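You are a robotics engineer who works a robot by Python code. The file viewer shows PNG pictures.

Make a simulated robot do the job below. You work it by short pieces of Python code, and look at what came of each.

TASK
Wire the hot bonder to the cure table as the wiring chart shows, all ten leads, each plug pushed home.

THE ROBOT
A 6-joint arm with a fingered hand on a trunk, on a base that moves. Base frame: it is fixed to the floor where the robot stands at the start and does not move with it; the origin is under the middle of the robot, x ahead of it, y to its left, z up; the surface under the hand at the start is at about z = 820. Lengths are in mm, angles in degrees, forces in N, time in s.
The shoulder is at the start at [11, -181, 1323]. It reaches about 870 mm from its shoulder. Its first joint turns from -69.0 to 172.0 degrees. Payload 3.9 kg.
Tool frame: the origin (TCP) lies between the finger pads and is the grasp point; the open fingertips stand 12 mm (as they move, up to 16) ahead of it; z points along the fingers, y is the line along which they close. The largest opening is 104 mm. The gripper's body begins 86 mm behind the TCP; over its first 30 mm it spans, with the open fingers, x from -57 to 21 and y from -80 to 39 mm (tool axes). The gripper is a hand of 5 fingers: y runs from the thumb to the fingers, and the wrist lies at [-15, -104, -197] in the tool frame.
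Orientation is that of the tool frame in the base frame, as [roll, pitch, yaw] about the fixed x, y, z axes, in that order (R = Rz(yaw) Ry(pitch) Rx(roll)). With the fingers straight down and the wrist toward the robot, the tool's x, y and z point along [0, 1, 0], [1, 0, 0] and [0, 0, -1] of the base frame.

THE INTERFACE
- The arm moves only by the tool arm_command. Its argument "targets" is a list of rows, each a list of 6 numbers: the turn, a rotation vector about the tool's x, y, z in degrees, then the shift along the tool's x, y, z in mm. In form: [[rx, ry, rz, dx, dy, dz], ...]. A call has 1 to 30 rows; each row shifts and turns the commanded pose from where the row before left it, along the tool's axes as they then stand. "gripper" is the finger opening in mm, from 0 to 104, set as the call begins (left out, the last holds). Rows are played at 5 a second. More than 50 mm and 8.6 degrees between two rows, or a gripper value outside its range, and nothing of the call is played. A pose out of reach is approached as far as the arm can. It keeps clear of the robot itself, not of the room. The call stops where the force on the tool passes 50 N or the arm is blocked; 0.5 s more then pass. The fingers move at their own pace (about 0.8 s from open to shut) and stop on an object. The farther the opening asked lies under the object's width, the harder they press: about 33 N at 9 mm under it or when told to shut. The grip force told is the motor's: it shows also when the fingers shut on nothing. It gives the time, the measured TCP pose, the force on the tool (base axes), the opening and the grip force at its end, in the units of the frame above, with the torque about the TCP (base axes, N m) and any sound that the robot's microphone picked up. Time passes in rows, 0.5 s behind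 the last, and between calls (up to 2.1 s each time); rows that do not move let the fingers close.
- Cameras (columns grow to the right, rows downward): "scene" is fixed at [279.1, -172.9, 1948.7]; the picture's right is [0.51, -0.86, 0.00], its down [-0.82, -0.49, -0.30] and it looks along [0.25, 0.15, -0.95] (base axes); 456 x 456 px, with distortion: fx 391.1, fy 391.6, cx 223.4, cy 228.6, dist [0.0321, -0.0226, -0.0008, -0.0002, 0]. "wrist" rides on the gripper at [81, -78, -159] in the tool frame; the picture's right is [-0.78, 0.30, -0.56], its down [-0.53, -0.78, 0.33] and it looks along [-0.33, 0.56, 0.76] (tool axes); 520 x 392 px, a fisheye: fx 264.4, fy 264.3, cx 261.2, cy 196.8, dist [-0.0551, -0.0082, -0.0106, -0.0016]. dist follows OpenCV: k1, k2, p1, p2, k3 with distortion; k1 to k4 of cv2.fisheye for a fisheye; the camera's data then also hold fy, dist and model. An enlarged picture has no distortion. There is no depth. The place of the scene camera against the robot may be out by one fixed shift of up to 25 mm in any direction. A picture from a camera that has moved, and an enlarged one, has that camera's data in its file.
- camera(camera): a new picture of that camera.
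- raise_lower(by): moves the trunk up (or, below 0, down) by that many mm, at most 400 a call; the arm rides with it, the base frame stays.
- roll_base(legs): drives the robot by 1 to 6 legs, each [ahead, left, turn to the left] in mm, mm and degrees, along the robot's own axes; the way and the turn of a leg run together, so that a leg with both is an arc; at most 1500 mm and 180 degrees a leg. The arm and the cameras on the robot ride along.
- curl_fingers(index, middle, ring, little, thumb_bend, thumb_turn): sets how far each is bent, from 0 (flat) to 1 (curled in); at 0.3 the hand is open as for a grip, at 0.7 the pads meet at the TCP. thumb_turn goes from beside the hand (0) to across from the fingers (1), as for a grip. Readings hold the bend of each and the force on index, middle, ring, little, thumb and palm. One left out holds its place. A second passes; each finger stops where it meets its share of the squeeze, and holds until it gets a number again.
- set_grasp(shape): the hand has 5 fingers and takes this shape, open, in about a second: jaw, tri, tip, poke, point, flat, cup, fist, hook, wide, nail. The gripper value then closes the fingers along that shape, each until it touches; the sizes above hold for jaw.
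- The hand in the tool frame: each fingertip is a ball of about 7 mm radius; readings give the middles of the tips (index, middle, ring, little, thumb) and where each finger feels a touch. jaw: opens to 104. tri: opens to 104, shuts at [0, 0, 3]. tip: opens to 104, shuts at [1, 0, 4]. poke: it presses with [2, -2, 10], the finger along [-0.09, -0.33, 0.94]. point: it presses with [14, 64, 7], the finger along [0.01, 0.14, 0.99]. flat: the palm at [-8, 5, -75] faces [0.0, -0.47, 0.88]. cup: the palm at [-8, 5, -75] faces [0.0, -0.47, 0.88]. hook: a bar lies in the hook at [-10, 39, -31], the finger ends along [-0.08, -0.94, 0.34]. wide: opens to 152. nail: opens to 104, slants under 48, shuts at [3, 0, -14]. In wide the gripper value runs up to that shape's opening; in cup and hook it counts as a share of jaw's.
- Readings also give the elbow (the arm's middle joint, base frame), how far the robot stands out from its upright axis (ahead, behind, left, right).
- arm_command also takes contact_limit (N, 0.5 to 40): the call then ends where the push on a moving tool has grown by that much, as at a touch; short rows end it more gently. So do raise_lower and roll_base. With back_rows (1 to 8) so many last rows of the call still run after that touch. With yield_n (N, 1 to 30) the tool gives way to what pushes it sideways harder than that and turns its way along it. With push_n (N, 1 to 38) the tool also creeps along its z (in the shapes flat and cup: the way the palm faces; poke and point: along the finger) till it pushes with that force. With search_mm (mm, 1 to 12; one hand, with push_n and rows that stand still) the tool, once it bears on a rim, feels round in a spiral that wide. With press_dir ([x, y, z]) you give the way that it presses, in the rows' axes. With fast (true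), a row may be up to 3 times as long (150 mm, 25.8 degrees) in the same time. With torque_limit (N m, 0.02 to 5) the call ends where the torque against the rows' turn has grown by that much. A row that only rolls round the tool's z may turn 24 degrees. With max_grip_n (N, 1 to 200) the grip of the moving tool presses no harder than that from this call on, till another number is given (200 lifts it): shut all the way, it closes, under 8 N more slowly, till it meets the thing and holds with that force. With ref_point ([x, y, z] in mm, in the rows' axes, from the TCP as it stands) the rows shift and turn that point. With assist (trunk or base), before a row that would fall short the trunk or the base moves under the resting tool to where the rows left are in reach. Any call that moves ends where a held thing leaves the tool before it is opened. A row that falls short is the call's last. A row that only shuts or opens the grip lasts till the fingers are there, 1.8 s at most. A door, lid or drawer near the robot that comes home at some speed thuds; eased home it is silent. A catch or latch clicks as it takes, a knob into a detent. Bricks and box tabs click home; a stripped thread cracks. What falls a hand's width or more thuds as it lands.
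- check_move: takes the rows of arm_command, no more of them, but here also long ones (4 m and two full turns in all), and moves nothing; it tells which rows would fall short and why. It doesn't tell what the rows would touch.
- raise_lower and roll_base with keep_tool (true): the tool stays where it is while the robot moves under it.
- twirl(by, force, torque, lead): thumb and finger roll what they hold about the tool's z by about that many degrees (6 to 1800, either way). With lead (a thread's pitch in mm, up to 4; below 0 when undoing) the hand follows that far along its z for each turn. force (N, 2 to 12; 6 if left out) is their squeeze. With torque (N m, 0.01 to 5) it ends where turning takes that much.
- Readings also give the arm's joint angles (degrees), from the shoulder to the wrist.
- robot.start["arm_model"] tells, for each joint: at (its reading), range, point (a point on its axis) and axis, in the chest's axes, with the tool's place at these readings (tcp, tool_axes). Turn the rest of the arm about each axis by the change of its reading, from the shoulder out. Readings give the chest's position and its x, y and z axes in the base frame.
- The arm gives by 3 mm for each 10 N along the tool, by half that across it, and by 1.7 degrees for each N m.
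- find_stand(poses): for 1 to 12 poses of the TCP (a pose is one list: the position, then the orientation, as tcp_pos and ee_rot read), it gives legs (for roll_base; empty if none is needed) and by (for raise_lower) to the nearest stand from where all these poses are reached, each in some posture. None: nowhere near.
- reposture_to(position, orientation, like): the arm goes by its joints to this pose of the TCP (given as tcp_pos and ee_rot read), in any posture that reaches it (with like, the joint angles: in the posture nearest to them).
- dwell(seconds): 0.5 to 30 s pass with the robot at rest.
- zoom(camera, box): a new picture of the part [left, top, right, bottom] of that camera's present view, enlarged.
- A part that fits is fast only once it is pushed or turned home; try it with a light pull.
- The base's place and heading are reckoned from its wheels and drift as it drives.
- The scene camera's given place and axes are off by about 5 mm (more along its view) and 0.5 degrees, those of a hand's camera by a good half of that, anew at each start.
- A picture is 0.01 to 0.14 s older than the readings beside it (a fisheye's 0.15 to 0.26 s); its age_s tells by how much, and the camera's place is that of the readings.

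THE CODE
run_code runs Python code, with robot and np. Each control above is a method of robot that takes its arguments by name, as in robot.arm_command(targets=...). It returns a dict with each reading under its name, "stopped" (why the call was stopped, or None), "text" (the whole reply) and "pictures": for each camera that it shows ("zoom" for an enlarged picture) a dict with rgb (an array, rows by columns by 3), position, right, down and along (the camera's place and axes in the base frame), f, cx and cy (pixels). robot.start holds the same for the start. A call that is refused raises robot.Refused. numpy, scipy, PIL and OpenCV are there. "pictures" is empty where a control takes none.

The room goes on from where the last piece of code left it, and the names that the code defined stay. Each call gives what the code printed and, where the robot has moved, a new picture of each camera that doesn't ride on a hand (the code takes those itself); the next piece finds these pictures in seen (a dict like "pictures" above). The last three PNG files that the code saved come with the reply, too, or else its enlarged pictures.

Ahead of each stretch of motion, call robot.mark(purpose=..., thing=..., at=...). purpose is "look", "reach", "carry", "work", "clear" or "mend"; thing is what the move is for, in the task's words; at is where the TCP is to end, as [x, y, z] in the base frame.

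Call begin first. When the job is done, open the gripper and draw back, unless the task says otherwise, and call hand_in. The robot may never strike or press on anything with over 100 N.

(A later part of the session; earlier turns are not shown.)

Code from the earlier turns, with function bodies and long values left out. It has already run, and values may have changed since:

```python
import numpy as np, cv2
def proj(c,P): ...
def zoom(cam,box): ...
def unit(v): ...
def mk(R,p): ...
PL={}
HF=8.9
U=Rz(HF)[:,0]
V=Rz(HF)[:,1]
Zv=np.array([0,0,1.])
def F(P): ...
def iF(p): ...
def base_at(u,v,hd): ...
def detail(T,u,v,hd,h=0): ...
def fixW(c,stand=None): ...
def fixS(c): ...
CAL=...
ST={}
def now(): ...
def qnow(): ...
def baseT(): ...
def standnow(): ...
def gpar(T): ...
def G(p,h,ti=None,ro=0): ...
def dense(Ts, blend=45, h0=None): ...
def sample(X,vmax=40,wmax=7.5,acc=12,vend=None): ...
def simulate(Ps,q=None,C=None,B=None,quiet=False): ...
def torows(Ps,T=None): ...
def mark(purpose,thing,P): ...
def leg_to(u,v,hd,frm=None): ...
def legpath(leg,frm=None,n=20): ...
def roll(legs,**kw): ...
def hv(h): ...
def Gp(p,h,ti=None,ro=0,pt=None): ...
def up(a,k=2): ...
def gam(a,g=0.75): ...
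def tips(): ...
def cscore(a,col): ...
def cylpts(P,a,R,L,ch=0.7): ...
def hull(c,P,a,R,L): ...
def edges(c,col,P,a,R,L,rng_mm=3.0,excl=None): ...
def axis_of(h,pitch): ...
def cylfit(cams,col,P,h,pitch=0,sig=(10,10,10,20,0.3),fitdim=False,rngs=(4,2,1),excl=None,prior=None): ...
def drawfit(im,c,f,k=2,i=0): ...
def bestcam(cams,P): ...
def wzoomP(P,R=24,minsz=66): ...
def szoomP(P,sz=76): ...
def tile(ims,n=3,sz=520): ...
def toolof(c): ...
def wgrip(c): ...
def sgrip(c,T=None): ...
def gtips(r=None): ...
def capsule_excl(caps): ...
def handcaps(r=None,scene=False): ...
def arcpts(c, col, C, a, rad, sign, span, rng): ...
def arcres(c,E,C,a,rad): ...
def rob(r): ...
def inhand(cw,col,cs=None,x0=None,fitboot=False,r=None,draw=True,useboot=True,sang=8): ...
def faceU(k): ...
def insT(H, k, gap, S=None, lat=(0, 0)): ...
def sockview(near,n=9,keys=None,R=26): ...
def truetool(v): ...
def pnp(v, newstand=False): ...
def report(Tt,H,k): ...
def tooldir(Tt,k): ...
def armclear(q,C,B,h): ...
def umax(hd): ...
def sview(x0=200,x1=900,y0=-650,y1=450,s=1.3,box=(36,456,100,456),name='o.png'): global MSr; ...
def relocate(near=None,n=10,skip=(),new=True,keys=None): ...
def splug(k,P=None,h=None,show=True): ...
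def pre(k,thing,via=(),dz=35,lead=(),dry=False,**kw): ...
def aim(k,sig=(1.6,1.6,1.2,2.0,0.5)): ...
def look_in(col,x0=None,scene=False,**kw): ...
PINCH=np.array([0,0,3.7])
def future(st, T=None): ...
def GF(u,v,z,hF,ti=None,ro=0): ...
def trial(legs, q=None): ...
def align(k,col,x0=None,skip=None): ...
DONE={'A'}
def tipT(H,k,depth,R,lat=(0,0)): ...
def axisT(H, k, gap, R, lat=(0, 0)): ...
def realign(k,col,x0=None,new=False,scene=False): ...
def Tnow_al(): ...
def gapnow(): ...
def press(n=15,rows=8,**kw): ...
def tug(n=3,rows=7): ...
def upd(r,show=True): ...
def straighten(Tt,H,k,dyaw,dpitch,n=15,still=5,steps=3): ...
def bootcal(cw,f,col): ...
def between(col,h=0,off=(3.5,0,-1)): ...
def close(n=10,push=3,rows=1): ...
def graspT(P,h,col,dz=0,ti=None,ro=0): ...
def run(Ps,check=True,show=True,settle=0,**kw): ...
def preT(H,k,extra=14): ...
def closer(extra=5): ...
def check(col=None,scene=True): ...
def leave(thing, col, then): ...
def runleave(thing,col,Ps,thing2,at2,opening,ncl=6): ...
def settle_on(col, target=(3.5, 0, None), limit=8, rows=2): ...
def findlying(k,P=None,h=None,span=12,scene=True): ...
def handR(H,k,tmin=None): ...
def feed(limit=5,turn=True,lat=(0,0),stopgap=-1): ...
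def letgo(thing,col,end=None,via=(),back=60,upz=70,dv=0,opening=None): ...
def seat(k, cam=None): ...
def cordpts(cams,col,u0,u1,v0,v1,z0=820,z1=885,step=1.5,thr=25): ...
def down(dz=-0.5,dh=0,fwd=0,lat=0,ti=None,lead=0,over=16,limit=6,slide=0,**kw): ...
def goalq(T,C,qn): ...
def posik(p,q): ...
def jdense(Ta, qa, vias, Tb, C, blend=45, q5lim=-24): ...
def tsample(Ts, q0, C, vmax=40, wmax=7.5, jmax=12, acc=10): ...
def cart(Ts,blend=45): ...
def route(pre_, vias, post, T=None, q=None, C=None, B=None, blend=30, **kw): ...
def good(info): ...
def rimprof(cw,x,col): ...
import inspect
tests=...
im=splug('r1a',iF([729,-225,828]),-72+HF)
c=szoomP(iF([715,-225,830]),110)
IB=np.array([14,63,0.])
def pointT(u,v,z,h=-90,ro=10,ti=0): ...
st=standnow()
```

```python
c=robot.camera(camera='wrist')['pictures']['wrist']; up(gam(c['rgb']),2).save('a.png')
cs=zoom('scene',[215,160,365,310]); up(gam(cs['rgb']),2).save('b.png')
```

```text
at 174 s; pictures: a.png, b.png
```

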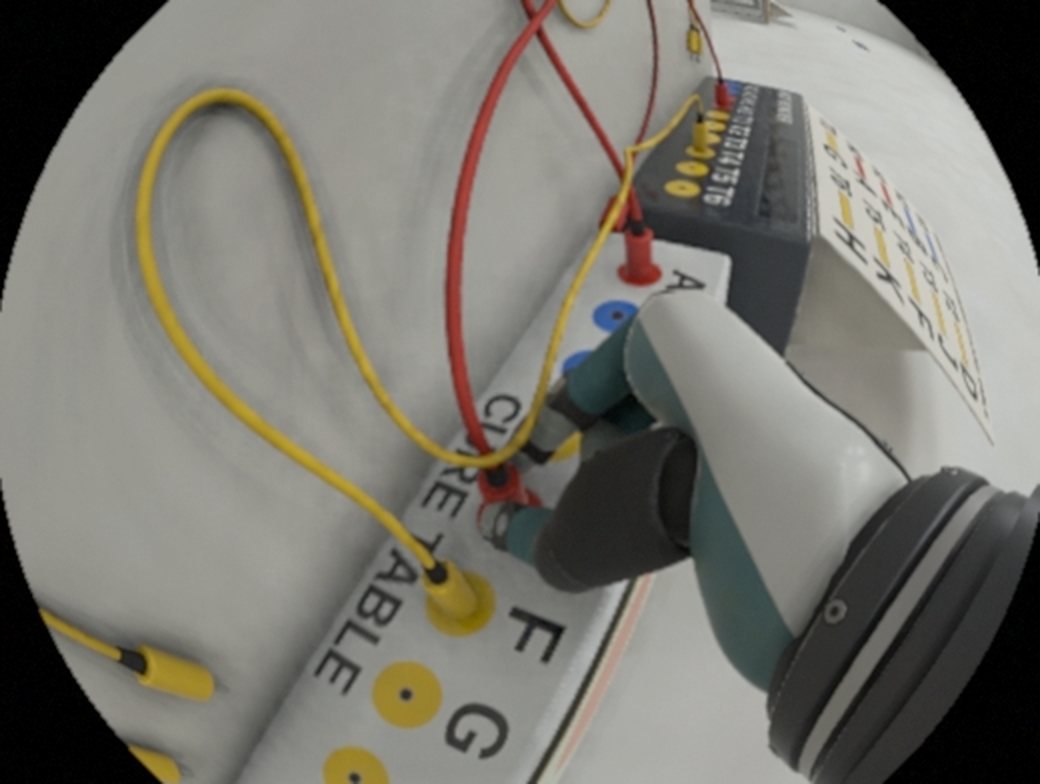

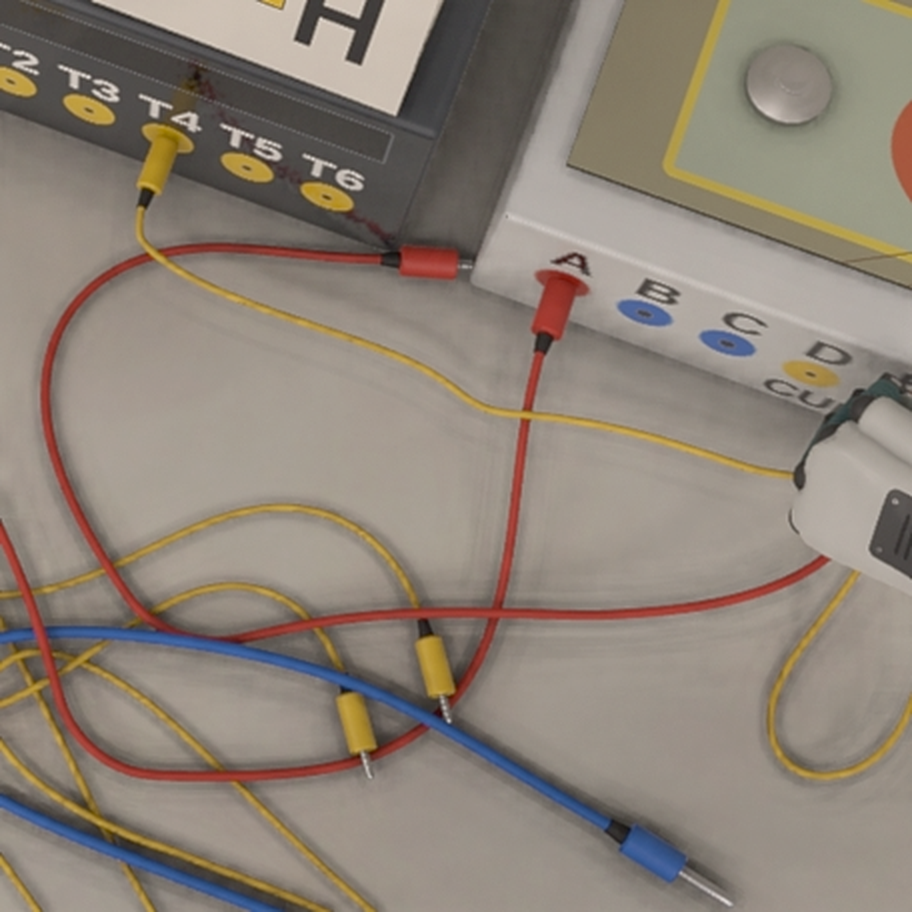

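```python
cw=fixW(zoom('wrist',[270,30,380,140])); g=cordpts([cw,fixS(cs)],'y',640,700,-330,-90,820,885)
for v in range(-320,-90,15):
    s=g[(abs(g[:,1]-v)<4)]
    if len(s): print(v,s.mean(0).round(),s[:,2].min(),s[:,2].max(),len(s))
print(ST['r']['bend'],ST['r']['fingertips'])
print(robot.start['bend'] if 'bend' in robot.start else None, robot.start.get('fingertips'))
```

```text
-320 [ 663. -319.  865.] 863.5 868.0 38
-305 [ 660. -305.  864.] 862.0 866.5 40
-290 [ 656. -289.  861.] 859.0 863.5 35
-275 [ 653. -274.  860.] 854.5 871.0 77
-260 [ 656. -259.  860.] 848.5 871.0 147
-245 [ 662. -245.  856.] 844.0 868.0 149
-230 [ 662. -229.  861.] 841.0 884.5 98
-215 [ 660. -214.  869.] 857.5 884.5 83
-200 [ 661. -200.  866.] 860.5 881.5 50
-185 [ 658. -184.  870.] 863.5 883.0 60
-170 [ 658. -170.  871.] 863.5 880.0 79
-155 [ 658. -155.  870.] 863.5 877.0 79
-140 [ 658. -140.  869.] 862.0 874.0 89
-125 [ 660. -125.  867.] 862.0 872.5 60
-110 [ 664. -110.  864.] 860.5 869.5 57
-95 [669. -94. 862.] 856.0 866.5 85
[0.65, 1.0, 1.0, 1.0, 0.67, 1.0] [[0.2, 10.4, 5.8], [-9.7, -1.5, -59.4], [-24.4, -4.9, -64.4], [-37.5, -6.2, -69.1], [-2.8, -11.3, 3.5]]
[0.3, 0.3, 0.3, 0.3, 0.3, 0.97] [[5.5, 58.2, 3.4], [-12.1, 59.2, 4.1], [-27.5, 59.1, -0.2], [-44.0, 56.8, -19.3], [0.1, -59.5, 1.7]]
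at 174 s; pictures: 872_zoom.png
```

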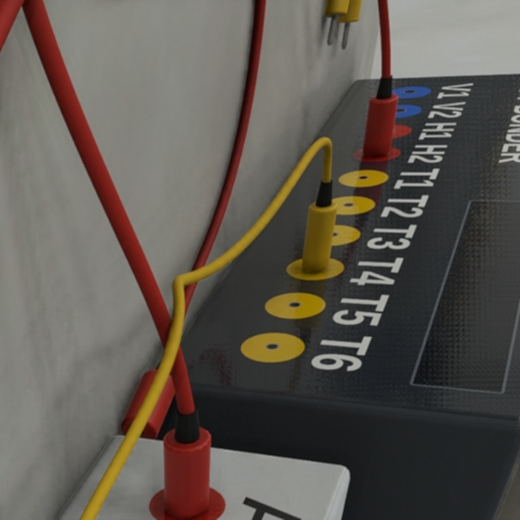

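```python
cS=fixS(cs)
def trace(c,col,P0,d0,z,n=40,step=8,w=7):
    sc=cv2.GaussianBlur(cscore(c['rgb'],col),(0,0),0.7); P=np.array([P0[0],P0[1],z],float); d=hv(d0); out=[]
    for i in range(n):
        nn=np.array([-d[1],d[0],0]); t=np.arange(-w,w+.01,0.2); Q=proj(c,iF(P+t[:,None]*nn)).astype(np.float32)
        p=cv2.remap(sc,Q[None,:,0],Q[None,:,1],cv2.INTER_LINEAR)[0]
        if p.max()<20: break
        wt=np.clip(p-p.max()*0.5,0,None); P=P+nn*(wt@t)/wt.sum(); out.append(P.copy())
        if len(out)>1: d=unit(out[-1]-out[max(-3,-len(out))])
        P=P+d*step
    return np.array(out)
tr=trace(cS,'r',(717,-190),108,823,n=36)
for i in range(1,len(tr)-1,2): print(tr[i].round(1),round(np.degrees(np.arctan2(*(tr[i-1]-tr[i+1])[[1,0]]))),12+8*i)
tests=dict(cord=GF(622,-57,828,-10,47),end=GF(480,-10,845,-25,47),end2=GF(480,-40,845,-10,47),r1a=GF(626,-98,828,-35,48),r1a2=GF(626,-120,828,-55,48),H1=GF(706,129,869,0,45),y1b=GF(641,111,827,-22,52),y1b2=GF(590,130,835,-22,52),y1a=GF(654,156,827,-5,52))
for st in [(-27,20,42),(-27,65,42),(-27,100,42)]:
    print(st)
    for n,T in tests.items(): print('  ',n,detail(T,*st))
```

```text
[ 715.5 -182.1  823. ] -72 20
[ 710.9 -166.7  823. ] -74 36
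[ 706.6 -151.3  823. ] -74 52
[ 702. -136.  823.] -73 68
[ 696.7 -120.9  823. ] -68 84
[ 689.8 -106.4  823. ] -61 100
[681.  -92.9 823. ] -52 116
[670.  -81.1 823. ] -41 132
[656.7 -71.9 823. ] -29 148
[641.8 -65.7 823. ] -16 164
[625.8 -63.  823. ] -3 180
[609.6 -63.9 823. ] 9 196
[594.  -68.1 823. ] 20 212
[579.4 -74.8 823. ] 29 228
[565.9 -83.6 823. ] 37 244
[553.5 -93.7 823. ] 42 260
[ 542.1 -105.   823. ] 47 276
(-27, 20, 42)
   cord m 7 q [-14, 35, 90, 20, -19, -43] col 125 tb 62 bx 131
   end m 14 q [-25, 10, 109, -28, -35, -15] col 27 tb 58 bx 275
   end2 m 11 q [-34, 26, 111, -13, -23, -19] col 90 tb 61 bx 273
   r1a m 7 q [-12, 30, 84, -24, -30, 5] col 107 tb 28 bx 129
   r1a2 m 5 q [-6, 25, 80, -33, -46, 18] col 91 tb 25 bx 119
   H1 m 18 q [22, 20, 70, 34, -39, -78] col 76 tb 124 bx 40
   y1b m 6 q [11, 8, 68, -31, -25, -20] col 13 tb 27 bx 121
   y1b2 m -8 q [5, 2, 78, -35, -29, -21] col -17 tb 36 bx 172
   y1a m 11 q [15, 9, 69, 9, -24, -65] col 22 tb 65 bx 105
(-27, 65, 42)
   cord m 1 q [-20, 42, 89, 21, -13, -38] col 149 tb 58 bx 131
   end m 18 q [-32, 20, 109, -30, -32, -2] col 69 tb 51 bx 275
   end2 m 2 q [-43, 41, 103, -47, -14, 30] col 150 tb 44 bx 273
   r1a m 5 q [-18, 37, 83, -26, -25, 15] col 131 tb 25 bx 129
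   r1a2 m 5 q [-12, 32, 81, -30, -43, 23] col 113 tb 24 bx 119
   H1 m 18 q [17, 26, 74, 40, -39, -78] col 99 tb 124 bx 40
   y1b m 7 q [6, 12, 74, -24, -25, -22] col 34 tb 29 bx 121
   y1b2 m 4 q [0, 7, 83, -29, -29, -22] col 8 tb 37 bx 172
   y1a m 13 q [10, 14, 75, 15, -25, -66] col 44 tb 65 bx 105
(-27, 100, 42)
   cord m -5 q [-25, 46, 87, 21, -7, -32] col 165 tb 54 bx 131
   end m 15 q [-37, 29, 108, -36, -29, 14] col 106 tb 46 bx 275
   end2 m 5 q [-50, 56, 98, -80, -17, 79] col 176 tb 62 bx 273
   r1a m 4 q [-23, 42, 81, -31, -21, 28] col 151 tb 24 bx 129
   r1a2 m 4 q [-16, 37, 81, -29, -41, 28] col 130 tb 24 bx 119
   H1 m 18 q [13, 31, 77, 46, -37, -78] col 114 tb 124 bx 40
   y1b m 7 q [2, 16, 77, -20, -24, -22] col 53 tb 28 bx 121
   y1b2 m 11 q [-4, 11, 87, -26, -29, -21] col 28 tb 36 bx 172
   y1a m 12 q [6, 19, 79, 20, -24, -66] col 63 tb 65 bx 105
at 174 s; pictures: none, as the robot has not moved
```

```python
stL=(-27,45,42)
Bn=base_at(*stL); M=Bn@np.linalg.inv(baseT())
Tpre=GF(640,-64,905,-22,47); Tend=np.linalg.inv(M)@Tpre; print(F(Tend[:3,3]),gpar(Tend)-[HF,0,0])
T=now()
Ps=[T,T]+sample(dense([T,mk(T[:3,:3],T[:3,3]-12*U+22*Zv),G(iF([660,-420,920]),-5+HF,47,-4),Tend]),vmax=38,acc=8); info=simulate(Ps)
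print(np.array([F(P[:3,3]) for P in Ps]).round())
for n,T_ in dict(cord=GF(650,-68,828,-22,48),end=GF(470,-60,845,-22,47),r1a=GF(630,-134,828,-35,48),H1=tests['H1'],y1b=tests['y1b'],y1b2=GF(600,126,832,-22,50)).items(): print(n,detail(T_,*stL))
print(leg_to(*stL)); lp=legpath(leg_to(*stL)); print(lp[:,0].max(),umax(42),umax(40))
```

```text
[ 636.7 -308.7  905. ] [-23.9  47.    0. ]
sim n=12 err 129.2 dq 26 col 203 tb 138 bx 49 |q5| 3 jm [27, 57, 44, 0, 78, 0] end [-20, 71, 100, 164, 29, -172]
[[ 706. -453.  869.]
 [ 706. -453.  869.]
 [ 702. -453.  875.]
 [ 695. -452.  888.]
 [ 681. -441.  901.]
 [ 665. -420.  914.]
 [ 654. -389.  916.]
 [ 648. -362.  912.]
 [ 643. -341.  909.]
 [ 640. -325.  907.]
 [ 638. -314.  906.]
 [ 637. -309.  905.]]
cord m 7 q [-11, 34, 82, -2, -19, -17] col 122 tb 40 bx 107
end m 15 q [-39, 29, 109, -36, -27, 13] col 104 tb 46 bx 285
r1a m 5 q [-20, 39, 81, -27, -23, 19] col 140 tb 25 bx 125
H1 m 18 q [19, 23, 72, 38, -39, -78] col 88 tb 124 bx 40
y1b m 7 q [8, 10, 72, -27, -25, -22] col 25 tb 28 bx 121
y1b2 m 3 q [4, 6, 80, -26, -30, -25] col 5 tb 42 bx 159
[145.25409985087856, 168.12228332006418, 1.9383286050909942]
-25.622247731103652 -27.025446252981652 -26.457288712910326
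at 174 s; pictures: none, as the robot has not moved
```

```python
Tpre=GF(632,-62,900,-22,45,6); Tend=np.linalg.inv(M)@Tpre
Ps,info=route([mk(T[:3,:3],T[:3,3]-12*U+22*Zv),mk(T[:3,:3],T[:3,3]-28*U+48*Zv+8*V)],[iF([650,-380,925])],[Tend])
print(good(info)); print(np.array([np.r_[F(P[:3,3]),gpar(P)-[HF,0,0]] for P in Ps]).round())
```

```text
sim n=29 err 0.0 dq 16 col 167 tb 96 bx 52 |q5| 19 jm [27, 53, 44, 6, 80, 29] end [-23, 48, 97, -8, -22, 8]
   tilt 34..45 roll -24..6 head -24..16 cam z 946
True
[[ 702. -453.  875.    3.   44.   -8.]
 [ 696. -452.  886.    3.   44.   -8.]
 [ 690. -450.  897.    3.   44.   -8.]
 [ 684. -448.  907.    3.   44.   -8.]
 [ 679. -445.  914.    3.   44.   -8.]
 [ 676. -440.  917.    5.   43.  -10.]
 [ 672. -431.  918.    8.   40.  -12.]
 [ 668. -421.  920.   11.   38.  -15.]
 [ 663. -411.  921.   14.   36.  -18.]
 [ 659. -402.  922.   15.   34.  -21.]
 [ 655. -392.  922.   16.   34.  -23.]
 [ 652. -382.  921.   15.   34.  -24.]
 [ 649. -373.  920.   13.   35.  -24.]
 [ 647. -367.  919.   10.   37.  -23.]
 [ 645. -363.  918.    9.   38.  -22.]
 [ 645. -361.  918.    7.   38.  -21.]
 [ 644. -359.  917.    7.   39.  -21.]
 [ 644. -358.  917.    6.   39.  -20.]
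 [ 643. -354.  916.    4.   40.  -19.]
 [ 642. -353.  916.    3.   40.  -18.]
 [ 642. -352.  915.    3.   40.  -18.]
 [ 642. -351.  915.    2.   40.  -17.]
 [ 639. -342.  912.   -3.   42.  -13.]
 [ 636. -333.  909.   -9.   44.   -8.]
 [ 634. -324.  906.  -14.   44.   -3.]
 [ 632. -317.  904.  -18.   45.    1.]
 [ 630. -312.  902.  -21.   45.    3.]
 [ 629. -308.  901.  -23.   45.    5.]
 [ 629. -306.  900.  -24.   45.    6.]]
at 174 s; pictures: none, as the robot has not moved
```

```python
Tr=mk(T[:3,:3],iF([662,-440,925]))
Ps=[T,T]+sample(dense([T,mk(T[:3,:3],T[:3,3]-12*U+22*Zv),Tr]),vmax=38,acc=8); info=simulate(Ps)
Tf,Cf,Bf=future(stL,Tr); print(F(Tf[:3,3]))
Tpre=GF(634,-62,872,-22,46,0)
Ps2,info2=route([],[iF([625,-130,925])],[GF(630,-64,900,-22,44,0),Tpre],T=Tf,q=info['q'],C=Cf,B=Bf)
print(good(info2)); print(np.array([np.r_[F(P[:3,3]),gpar(P)-[HF,0,0]] for P in Ps2]).round())
```

```text
sim n=8 err 98.0 dq 20 col 203 tb 138 bx 49 |q5| 23 jm [22, 52, 59, 0, 78, 10] end [-44, 95, 69, 164, -27, -162]
[ 669.7 -194.4  925. ]
sim n=50 err 140.4 dq 12 col 257 tb 180 bx 74 |q5| 25 jm [0, 27, 40, 0, 70, 10] end [-66, 117, 89, -43, -45, 116]
   tilt 5..52 roll -63..0 head -22..66 cam z 928
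False
[[ 669. -194.  925.    7.   44.   -9.]
 [ 669. -193.  924.   10.   44.  -12.]
 [ 668. -192.  924.   14.   43.  -15.]
 [ 667. -190.  923.   20.   42.  -20.]
 [ 667. -189.  922.   27.   39.  -24.]
 [ 666. -187.  921.   32.   37.  -27.]
 [ 665. -185.  922.   37.   35.  -30.]
 [ 661. -179.  923.   41.   31.  -31.]
 [ 657. -175.  923.   44.   27.  -32.]
 [ 655. -171.  924.   48.   23.  -34.]
 [ 651. -166.  923.   51.   20.  -35.]
 [ 650. -163.  923.   57.   15.  -37.]
 [ 649. -162.  924.   48.   21.  -34.]
 [ 645. -162.  921.   50.   20.  -35.]
 [ 640. -163.  914.   58.   13.  -37.]
 [ 634. -164.  908.   66.    5.  -38.]
 [ 640. -158.  916.   58.   13.  -37.]
 [ 646. -151.  923.   49.   20.  -35.]
 [ 651. -145.  931.   42.   27.  -31.]
 [ 653. -142.  934.   40.   28.  -30.]
 [ 648. -146.  928.   47.   22.  -34.]
 [ 642. -149.  922.   55.   15.  -37.]
 [ 636. -153.  916.   63.    8.  -39.]
 [ 637. -152.  919.   63.    8.  -40.]
 [ 640. -149.  923.   54.   15.  -38.]
 [ 639. -146.  923.   45.   21.  -35.]
 [ 638. -145.  923.   49.   18.  -37.]
 [ 637. -145.  924.   56.   12.  -40.]
 [ 633. -135.  923.   60.    9.  -44.]
 [ 630. -125.  921.   63.    6.  -47.]
 [ 628. -115.  918.   65.    5.  -51.]
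 [ 627. -104.  915.   65.    6.  -55.]
 [ 628.  -94.  911.   63.    9.  -58.]
 [ 628.  -84.  908.   59.   14.  -61.]
 [ 629.  -74.  904.   53.   22.  -63.]
 [ 630.  -64.  900.   46.   32.  -63.]
 [ 630.  -64.  897.   34.   39.  -59.]
 [ 631.  -64.  895.   26.   44.  -54.]
 [ 631.  -63.  893.   19.   48.  -49.]
 [ 631.  -63.  891.   14.   50.  -44.]
 [ 632.  -63.  889.    9.   51.  -39.]
 [ 632.  -63.  886.    4.   52.  -33.]
 [ 632.  -63.  884.   -1.   52.  -28.]
 [ 633.  -63.  881.   -5.   51.  -22.]
 [ 633.  -62.  879.  -10.   51.  -16.]
 [ 633.  -62.  877.  -14.   49.  -10.]
 [ 634.  -62.  875.  -17.   48.   -6.]
 [ 634.  -62.  873.  -19.   47.   -3.]
 [ 634.  -62.  872.  -21.   46.   -1.]
 [ 634.  -62.  872.  -22.   46.    0.]]
at 174 s; pictures: none, as the robot has not moved
```

```python
Tr=GF(672,-415,915,0,45,-8)
Ps=[T,T]+sample(dense([T,mk(T[:3,:3],T[:3,3]-12*U+22*Zv),GF(682,-445,908,2,45,-8),Tr],blend=20),vmax=38,acc=8); info=simulate(Ps)
Tf,Cf,Bf=future(stL,Tr); print(F(Tf[:3,3]))
for ro,ti in ((0,46),(5,44)):
    Tpre=GF(634,-62,872,-22,ti,ro)
    Ps2,info2=route([],[iF([640,-100,915])],[Tpre],T=Tf,q=info['q'],C=Cf,B=Bf,jmax=16)
    print(good(info2)); print(np.array([np.r_[F(P[:3,3]),gpar(P)-[HF,0,0]] for P in Ps2]).round()[::2])
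```

```text
sim n=8 err 2.0 dq 19 col 203 tb 138 bx 49 |q5| 13 jm [29, 58, 59, 0, 78, 29] end [-37, 89, 80, 164, -13, -143]
[ 678.9 -169.1  915. ]
sim n=15 err 0.0 dq 16 col 145 tb 86 bx 72 |q5| 13 jm [29, 57, 44, 0, 88, 29] end [-17, 41, 95, 0, -27, -11]
   tilt 37..46 roll -19..-0 head -22..18 cam z 928
True
[[ 677. -167.  915.    4.   45.   -9.]
 [ 670. -152.  915.   10.   42.  -12.]
 [ 657. -130.  915.   17.   38.  -17.]
 [ 645. -107.  912.   16.   38.  -19.]
 [ 638.  -87.  900.    3.   42.  -13.]
 [ 636.  -74.  886.   -9.   45.   -6.]
 [ 635.  -66.  876.  -18.   46.   -2.]
 [ 634.  -62.  872.  -22.   46.   -0.]]
sim n=15 err 0.0 dq 16 col 151 tb 79 bx 72 |q5| 13 jm [29, 57, 44, 0, 94, 29] end [-19, 43, 93, -1, -21, -4]
   tilt 38..45 roll -18..5 head -22..16 cam z 926
True
[[ 677. -166.  915.    4.   45.   -9.]
 [ 670. -153.  915.    9.   42.  -12.]
 [ 657. -130.  915.   16.   38.  -17.]
 [ 645. -108.  912.   14.   39.  -17.]
 [ 639.  -88.  901.    2.   42.  -10.]
 [ 636.  -75.  887.  -10.   43.   -2.]
 [ 635.  -66.  877.  -18.   44.    3.]
 [ 634.  -62.  872.  -22.   44.    5.]]
at 174 s; pictures: none, as the robot has not moved
```

```python
Tr=mk(T[:3,:3],iF([683,-446,912]))
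Ps=[T,T]+sample(dense([T,mk(T[:3,:3],T[:3,3]-12*U+22*Zv),Tr],blend=20),vmax=38,acc=8); info=simulate(Ps)
Tf,Cf,Bf=future(stL,Tr); print(F(Tf[:3,3]))
Tpre=GF(634,-62,868,-22,46,0)
Ps2,info2=route([],[iF([640,-100,915])],[Tpre],T=Tf,q=info['q'],C=Cf,B=Bf,jmax=16)
if good(info) and good(info2):
    mark('clear','red plug in socket E',Tr[:3,3]); run(Ps,gripper=24)
    print(ST['r']['text'][-150:])
    mark('mend','red lead whose free plug lies between the boxes',GF(650,-68,828,-22,48)[:3,3])
    roll([leg_to(*stL)])
    c=robot.camera(camera='wrist')['pictures']['wrist']; up(gam(c['rgb']),2).save('a.png')
```

```text
sim n=7 err 0.0 dq 10 col 203 tb 138 bx 49 |q5| 24 jm [37, 64, 59, 14, 78, 34] end [-29, 83, 72, 150, -24, -138]
[ 690.9 -199.7  912. ]
sim n=15 err 0.0 dq 16 col 143 tb 83 bx 59 |q5| 24 jm [35, 62, 43, 14, 88, 34] end [-17, 41, 94, 0, -27, -12]
   tilt 36..46 roll -24..-0 head -22..18 cam z 924
t=176.8 stop=None tcpF=[681.1, -444.8, 912.2] g=[4, 44, -8] f=[1.0, 0.1, -0.9] w=27.7 gf=0.0 ff=[0.0, 0.1] 
.0]
chest position: [-13.0, -207.2, 1322.2]
chest axes: [[0.6707, 0.7417, -0.0032], [-0.7417, 0.6707, 0.0047], [0.0057, -0.0008, 1.0]]
stops so far: 1
t=179.0 stop=None tcpF=[685.0, -200.5, 912.8] g=[5, 44, -8] f=[-0.2, 0.4, 0.2] w=27.7 gf=0.0 ff=[0.0, 0.0] 
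stand [-31.2  49.6  41.5]
at 179 s; pictures: scene, a.png
```

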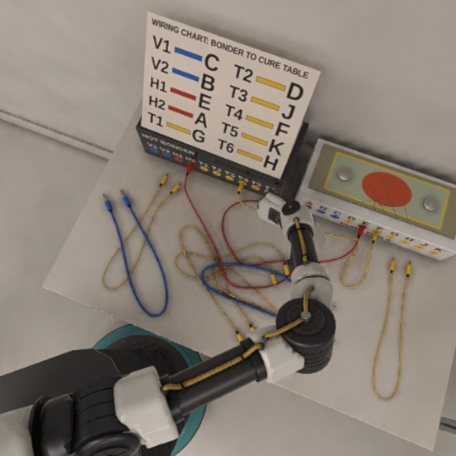

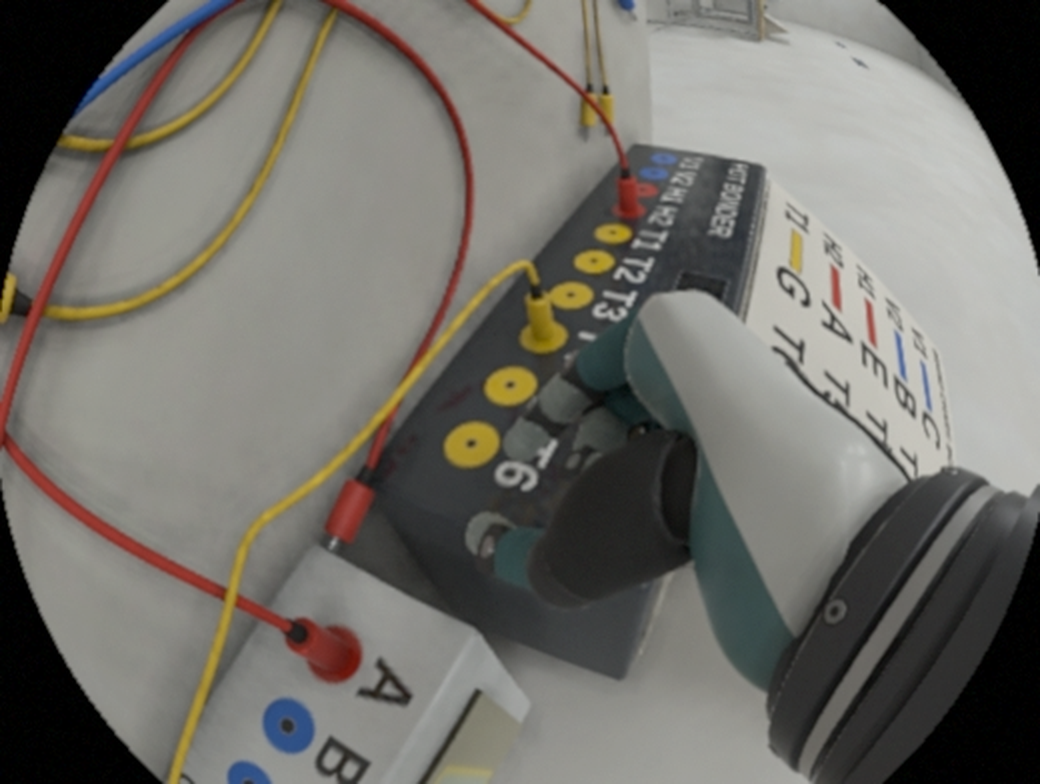

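```python
Tt=relocate(skip=DONE); print(standnow())
cw=fixW(zoom('wrist',[120,0,300,280])); cS=fixS(zoom('scene',[190,160,310,280]))
g=cordpts([cw,cS],'r',560,720,-190,-40,812,850,step=1.0)
for u_ in range(570,720,12):
    s=g[(abs(g[:,0]-u_)<2)]
    if len(s): print(u_,s.mean(0).round(1),s[:,2].min(),s[:,2].max(),len(s))
for z in (822.6,):
    tr=trace(cw,'r',(706,-150),108,z,n=22); print(tr[::2].round(1))
print(CAL['zt'])
up(gam(cw['rgb']),2).save('a.png')
```

```text
pnp e [-0.92, -0.26, 0.4, 0.04, 0.08, 0.15] drift change [-0.01, -0.62, 0.08] worst 0.4 n 7
T6:(-0.3,0.9) r13.6 n89; T5:(-0.4,0.8) r13.6 n86; B:(-0.4,1.4) r13.6 n90; T3:(-0.4,0.5) r13.6 n76; T2:(-0.5,0.4) r13.6 n90; T1:(-0.5,0.3) r13.6 n90; H1:(-0.7,-0.0) r13.6 n53; 
pnp e [-0.92, -0.26, 0.4, 0.04, 0.08, 0.15] drift change [-0.0, -0.01, 0.0] worst 0.4 n 7
[-31.3  49.   41.5]
570 [570.  -80.8 823.8] 819.0 828.0 97
582 [582.1 -73.3 823.3] 818.0 828.0 85
594 [593.9 -68.2 822.8] 818.0 827.0 91
606 [605.9 -65.  822.7] 818.0 827.0 95
618 [618.  -63.3 822.7] 818.0 827.0 94
630 [630.  -63.7 822.9] 818.0 827.0 98
642 [642.  -65.9 822.6] 818.0 827.0 104
654 [654.  -70.7 823.1] 819.0 828.0 108
666 [666.  -77.8 822.7] 818.0 827.0 129
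678 [677.9 -88.5 822.4] 818.0 828.0 138
690 [ 690.  -107.3  823.2] 817.0 829.0 250
702 [ 701.9 -133.4  822. ] 817.0 826.0 303
[[ 707.4 -149.6  822.6]
 [ 703.  -134.1  822.6]
 [ 697.2 -119.1  822.6]
 [ 690.1 -104.8  822.6]
 [ 681.1  -91.4  822.6]
 [ 670.1  -79.7  822.6]
 [ 656.6  -70.7  822.6]
 [ 641.7  -64.6  822.6]
 [ 625.7  -61.9  822.6]
 [ 609.5  -63.   822.6]
 [ 593.9  -67.   822.6]]
820.2379137587523
at 179 s; pictures: a.png
```

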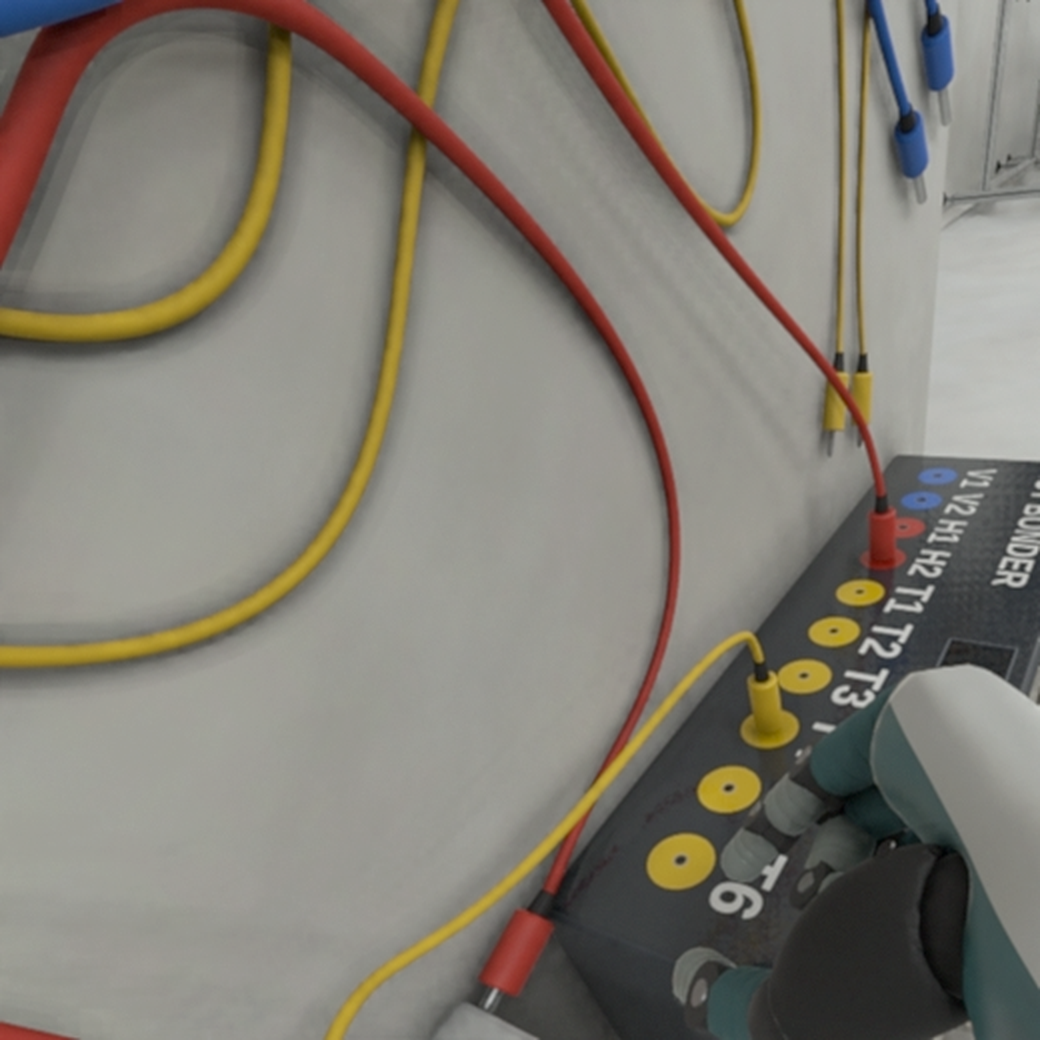

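```python
hc=-22+HF; Pc=iF([649.5,-67.8,827.0]); Tg=Gp(Pc,hc,48); Tm=mk(Tg[:3,:3],Tg[:3,3]+8*Zv)
Ps,info=route([],[iF([636,-105,912])],[GF(636,-62,868,-22,46,0),Tm],jmax=16)
print(PINCH, F(Tg[:3,3]))
assert good(info)
run(Ps,settle=2,gripper=18)
c=zoom('wrist',[205,185,315,295]); cw=fixW(c)
tr=trace(cw,'r',(625.7,-62.5),-3,822.7,n=8,step=6); print(tr.round(1))
Tn=now(); tp=np.array(ST['r']['fingertips'])[[0,4]]@Tn[:3,:3].T+Tn[:3,3]; print(F(tp).round(1),F(tp.mean(0)).round(1))
up(gam(c['rgb']),2).save('a.png')
```

```text
sim n=16 err 0.0 dq 15 col 127 tb 49 bx 65 |q5| 21 jm [34, 59, 44, 8, 88, 30] end [-12, 36, 84, -1, -21, -17]
   tilt 36..48 roll -23..0 head -22..18 cam z 887
[0.  0.  3.7] [647.  -66.8 829.5]
t=183.5 stop=None tcpF=[647.2, -67.3, 837.5] g=[-22, 48, 0] f=[-0.1, -0.3, -0.1] w=18.8 gf=0.2 ff=[0.0, 0.0] [('mean force', [-0.1, -0.1, -0.0])]
[[625.6 -65.3 822.7]
 [631.5 -65.9 822.7]
 [637.4 -67.  822.7]
 [643.3 -68.4 822.7]
 [649.  -70.5 822.7]
 [654.6 -72.7 822.7]
 [659.9 -75.5 822.7]
 [665.5 -77.7 822.7]]
[[656.  -53.4 834.5]
 [643.  -83.9 835.4]] [649.5 -68.6 834.9]
at 183 s; pictures: scene, a.png
```

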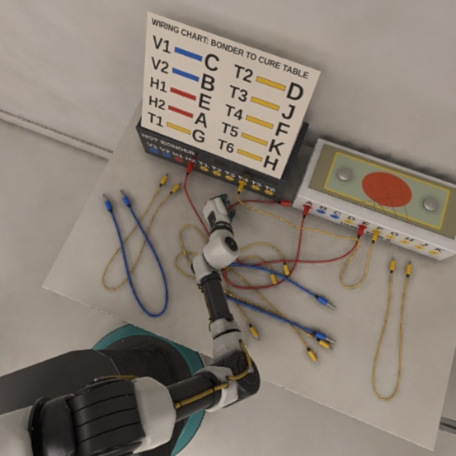

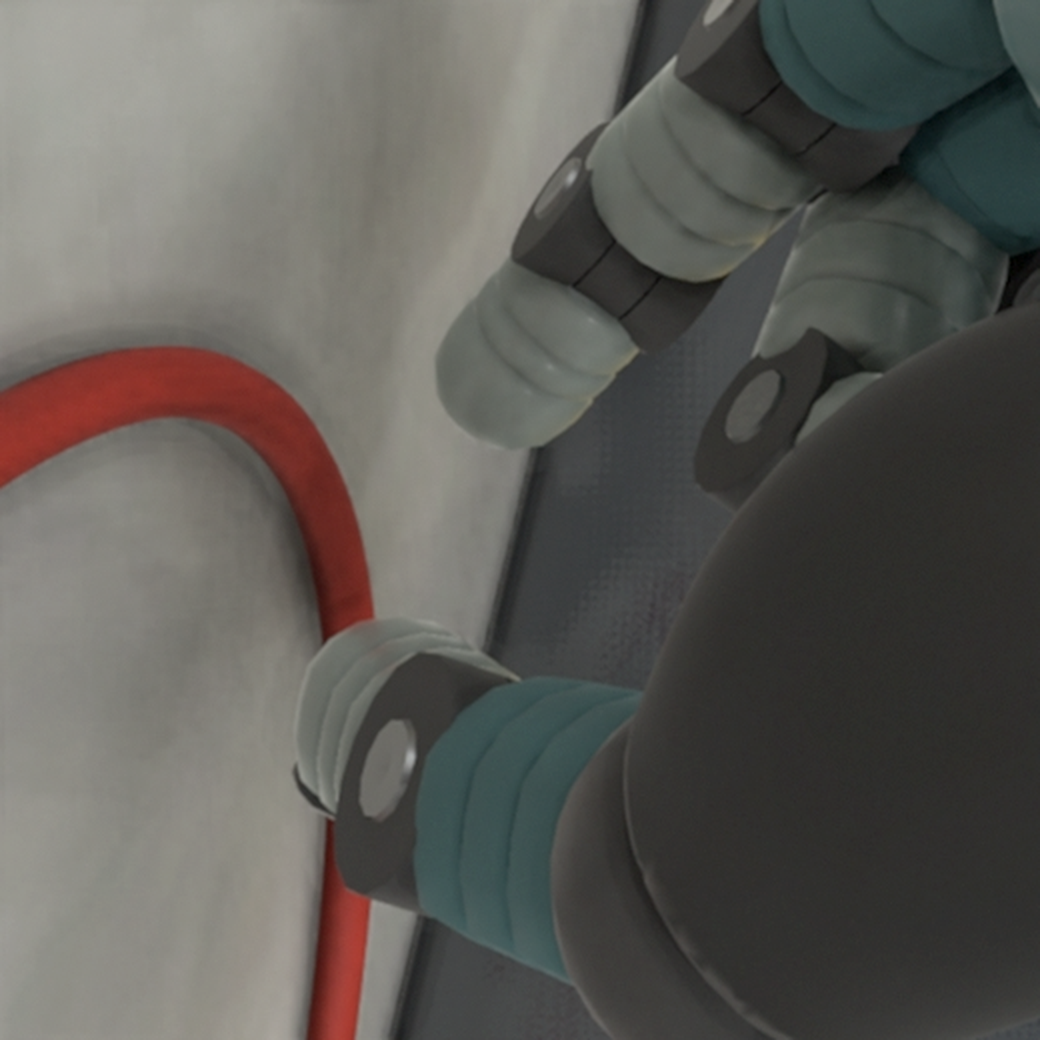

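```python
Tn=now(); Ps=[mk(Tg[:3,:3],Tg[:3,3]+z*Zv-0.8*V) for z in (4.5,1.5,0,-1)]
upd(robot.arm_command(targets=torows(Ps),contact_limit=4))
close(6,3,3)
print(ST['r']['fingertips'],ST['r'].get('touch'))
c=zoom('wrist',[205,185,315,295]); up(gam(c['rgb']),2).save('a.png')
```

```text
t=184.7 stop=None tcpF=[646.1, -67.9, 830.6] g=[-22, 48, 0] f=[-0.1, -0.2, 3.2] w=18.9 gf=0.0 ff=[2.0, 1.1] 
t=185.8 stop=None tcpF=[645.5, -66.7, 831.2] g=[-22, 48, 0] f=[0.4, 0.7, 4.4] w=0.0 gf=3.0 ff=[1.2, 1.1] [('mean force', [0.3, 1.0, 3.8])]
[[2.0, 6.4, 5.1], [-8.1, -3.1, -46.6], [-25.5, -7.0, -55.1], [-35.8, -8.8, -61.9], [0.2, -6.3, 4.0]] [[3.8, 11.7, 12.1], None, None, None, [2.7, -9.5, 12.5]]
at 186 s; pictures: scene, a.png
```

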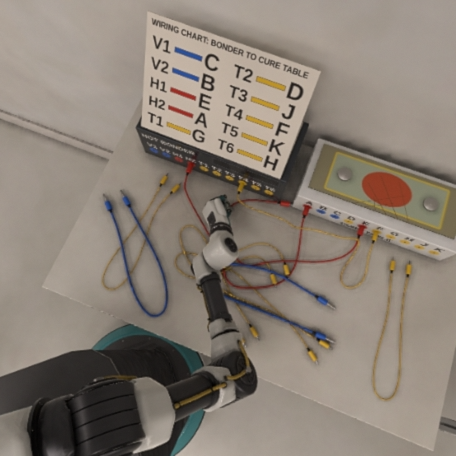

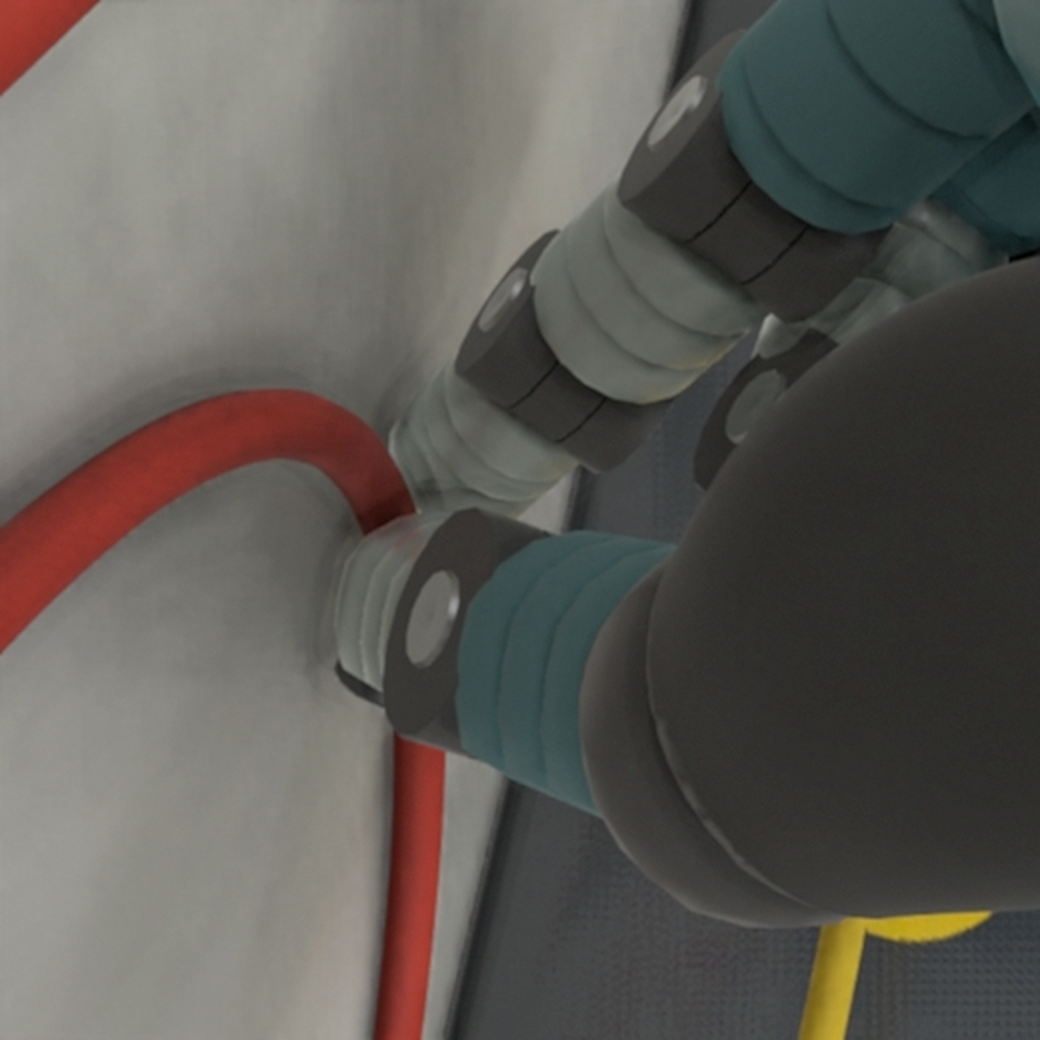

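```python
Tn=now(); mark('mend','red lead: draw its plug out from between the boxes',iF([470,-60,845]))
Ps=sample(dense([Tn,mk(Tn[:3,:3],Tn[:3,3]-25*U+9*V),mk(Tn[:3,:3],Tn[:3,3]-60*U+14*V)]),vmax=12,acc=6); simulate(Ps)
r=upd(robot.arm_command(targets=torows(Ps),push_n=4,press_dir=[float(x) for x in Tn[:3,:3].T@(-Zv)]))
c=zoom('wrist',[170,150,350,330]); cs=zoom('scene',[190,160,320,290]); tile([up(gam(c['rgb'])),up(gam(cs['rgb']))],2,750).save('a.png')
```

```text
sim n=7 err 0.0 dq 3 col 116 tb 34 bx 113 |q5| 19 jm [46, 55, 52, 147, 93, 155] end [-20, 32, 92, -17, -22, -5]
t=187.6 stop=None tcpF=[586.1, -54.1, 832.7] g=[-22, 48, 0] f=[1.7, -0.6, 4.4] w=0.0 gf=6.4 ff=[4.1, 0.0]
at 188 s; pictures: scene, a.png
```

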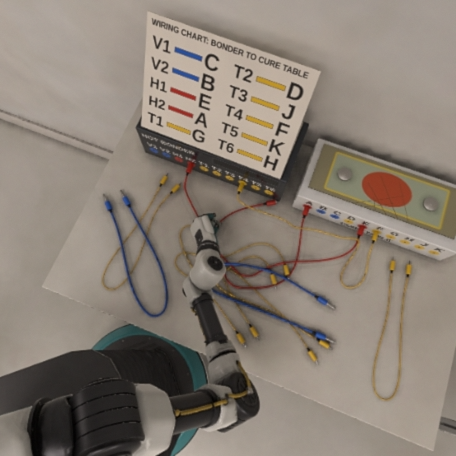

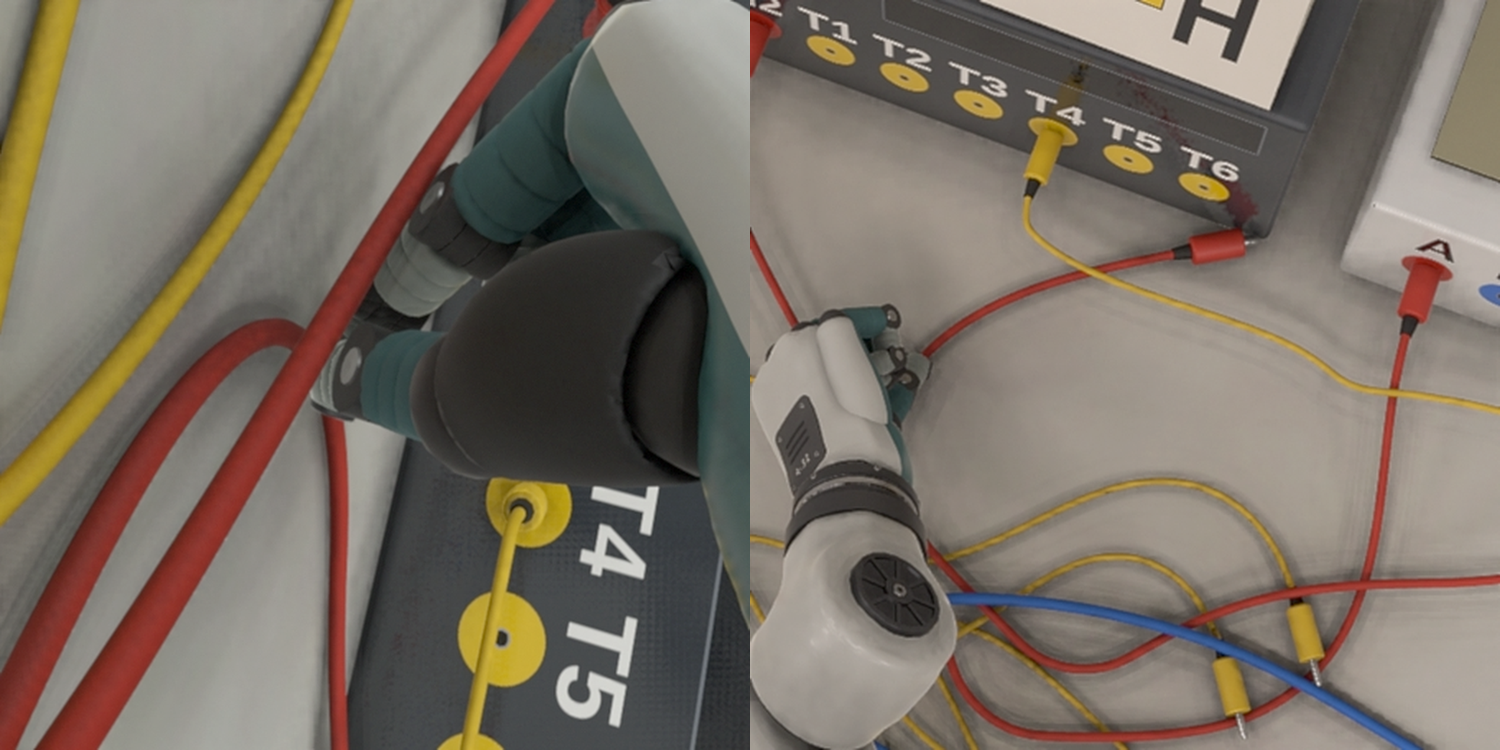

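```python
Tn=now()
Ps=sample(dense([Tn,mk(Tn[:3,:3],Tn[:3,3]-76*U+0*V-0.5*Zv)]),vmax=12,acc=6); simulate(Ps)
r=upd(robot.arm_command(targets=torows(Ps),push_n=4,press_dir=[float(x) for x in Tn[:3,:3].T@(-Zv)]))
c=zoom('wrist',[170,150,350,330]); cs=zoom('scene',[190,160,320,290]); tile([up(gam(c['rgb'])),up(gam(cs['rgb']))],2,750).save('a.png')
```

```text
sim n=8 err 0.0 dq 3 col 114 tb 30 bx 173 |q5| 22 jm [35, 52, 43, 132, 91, 163] end [-31, 29, 101, -32, -24, 9]
t=189.6 stop=None tcpF=[511.3, -54.0, 831.8] g=[-22, 48, 0] f=[3.4, -0.6, 5.0] w=0.0 gf=5.7 ff=[0.0, 0.0]
at 190 s; pictures: scene, a.png
```

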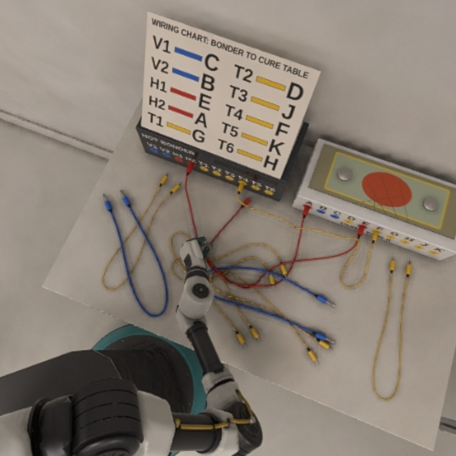

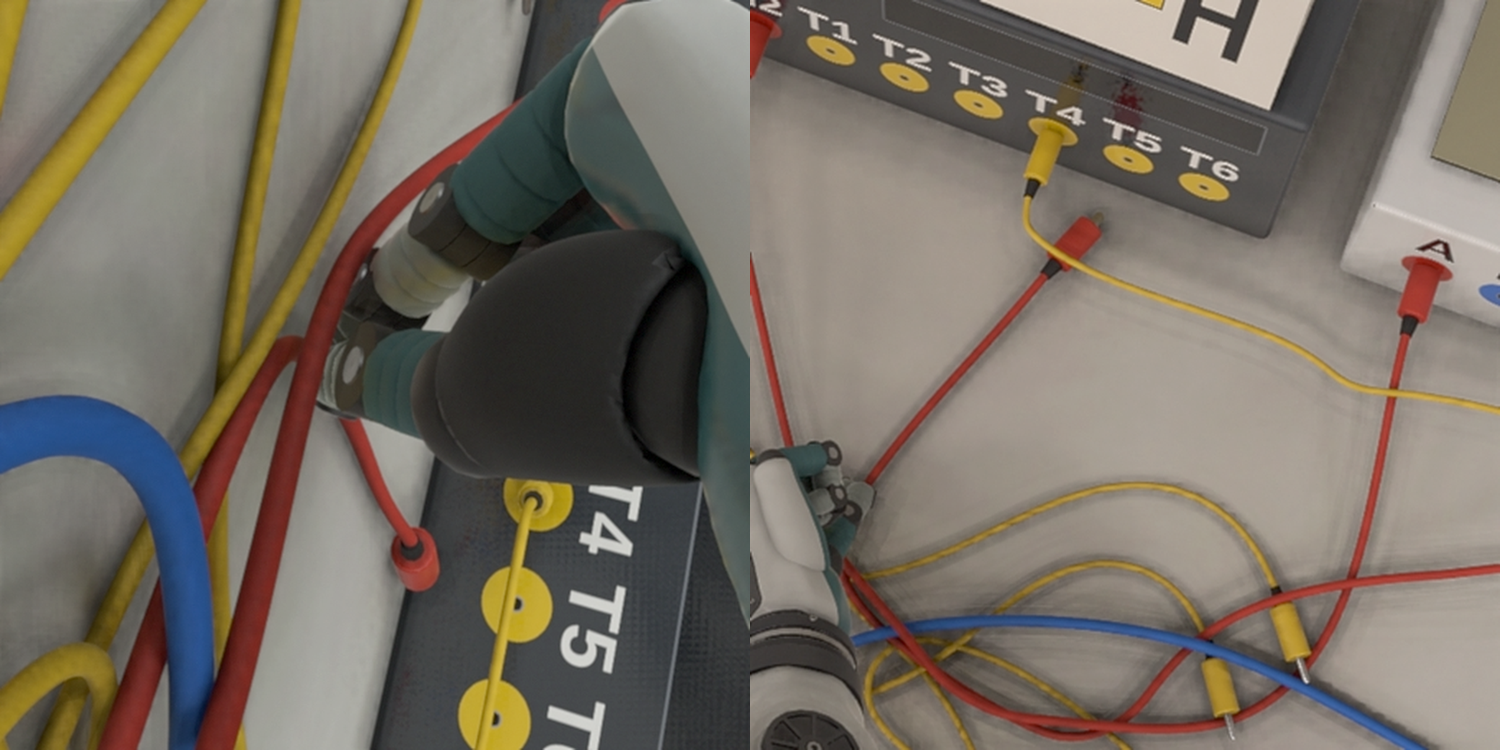

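```python
im=splug('r1a',iF([683,-118,828]),-22+HF)
P,h=PL['r1a']; Tn=now(); Tg=graspT(P,h,'r',0,48); Tp=mk(Tg[:3,:3],Tg[:3,3]-48*hv(h)+8*Zv)
Ps=[Tn]+sample(dense([Tn,mk(Tn[:3,:3],Tn[:3,3]+6*U+20*Zv),mk(Tg[:3,:3],Tp[:3,3]-35*hv(h)+10*Zv),Tp],blend=20),vmax=30,acc=7); info=simulate(Ps+[Tg])
assert good(info)
mark('reach','free plug of the second red lead',Tg[:3,3]); run(Ps,gripper=28,settle=2)
im2=findlying('r1a',span=4)
c=zoom('wrist',[170,150,350,330]); tile([im,im2,up(gam(c['rgb']))],3,520).save('a.png')
```

```text
r1a F [ 685.6 -110.8  828.1] hF -19.6 inl 84 102 moved 120.3
sim n=11 err 0.0 dq 23 col 114 tb 30 bx 77 |q5| 14 jm [35, 52, 40, 132, 89, 137] end [-9, 41, 77, 20, -14, -35]
t=193.0 stop=None tcpF=[634.5, -92.1, 837.4] g=[-20, 48, -1] f=[0.1, 0.3, -0.1] w=26.4 gf=0.1 ff=[0.0, 0.0] [('mean force', [0.2, -0.2, 0.6])]
r1a F [ 681.3 -105.3  828.2] hF -20.1 55 58 [2.  0.5 0.6 1. ]
at 193 s; pictures: scene, a.png
```

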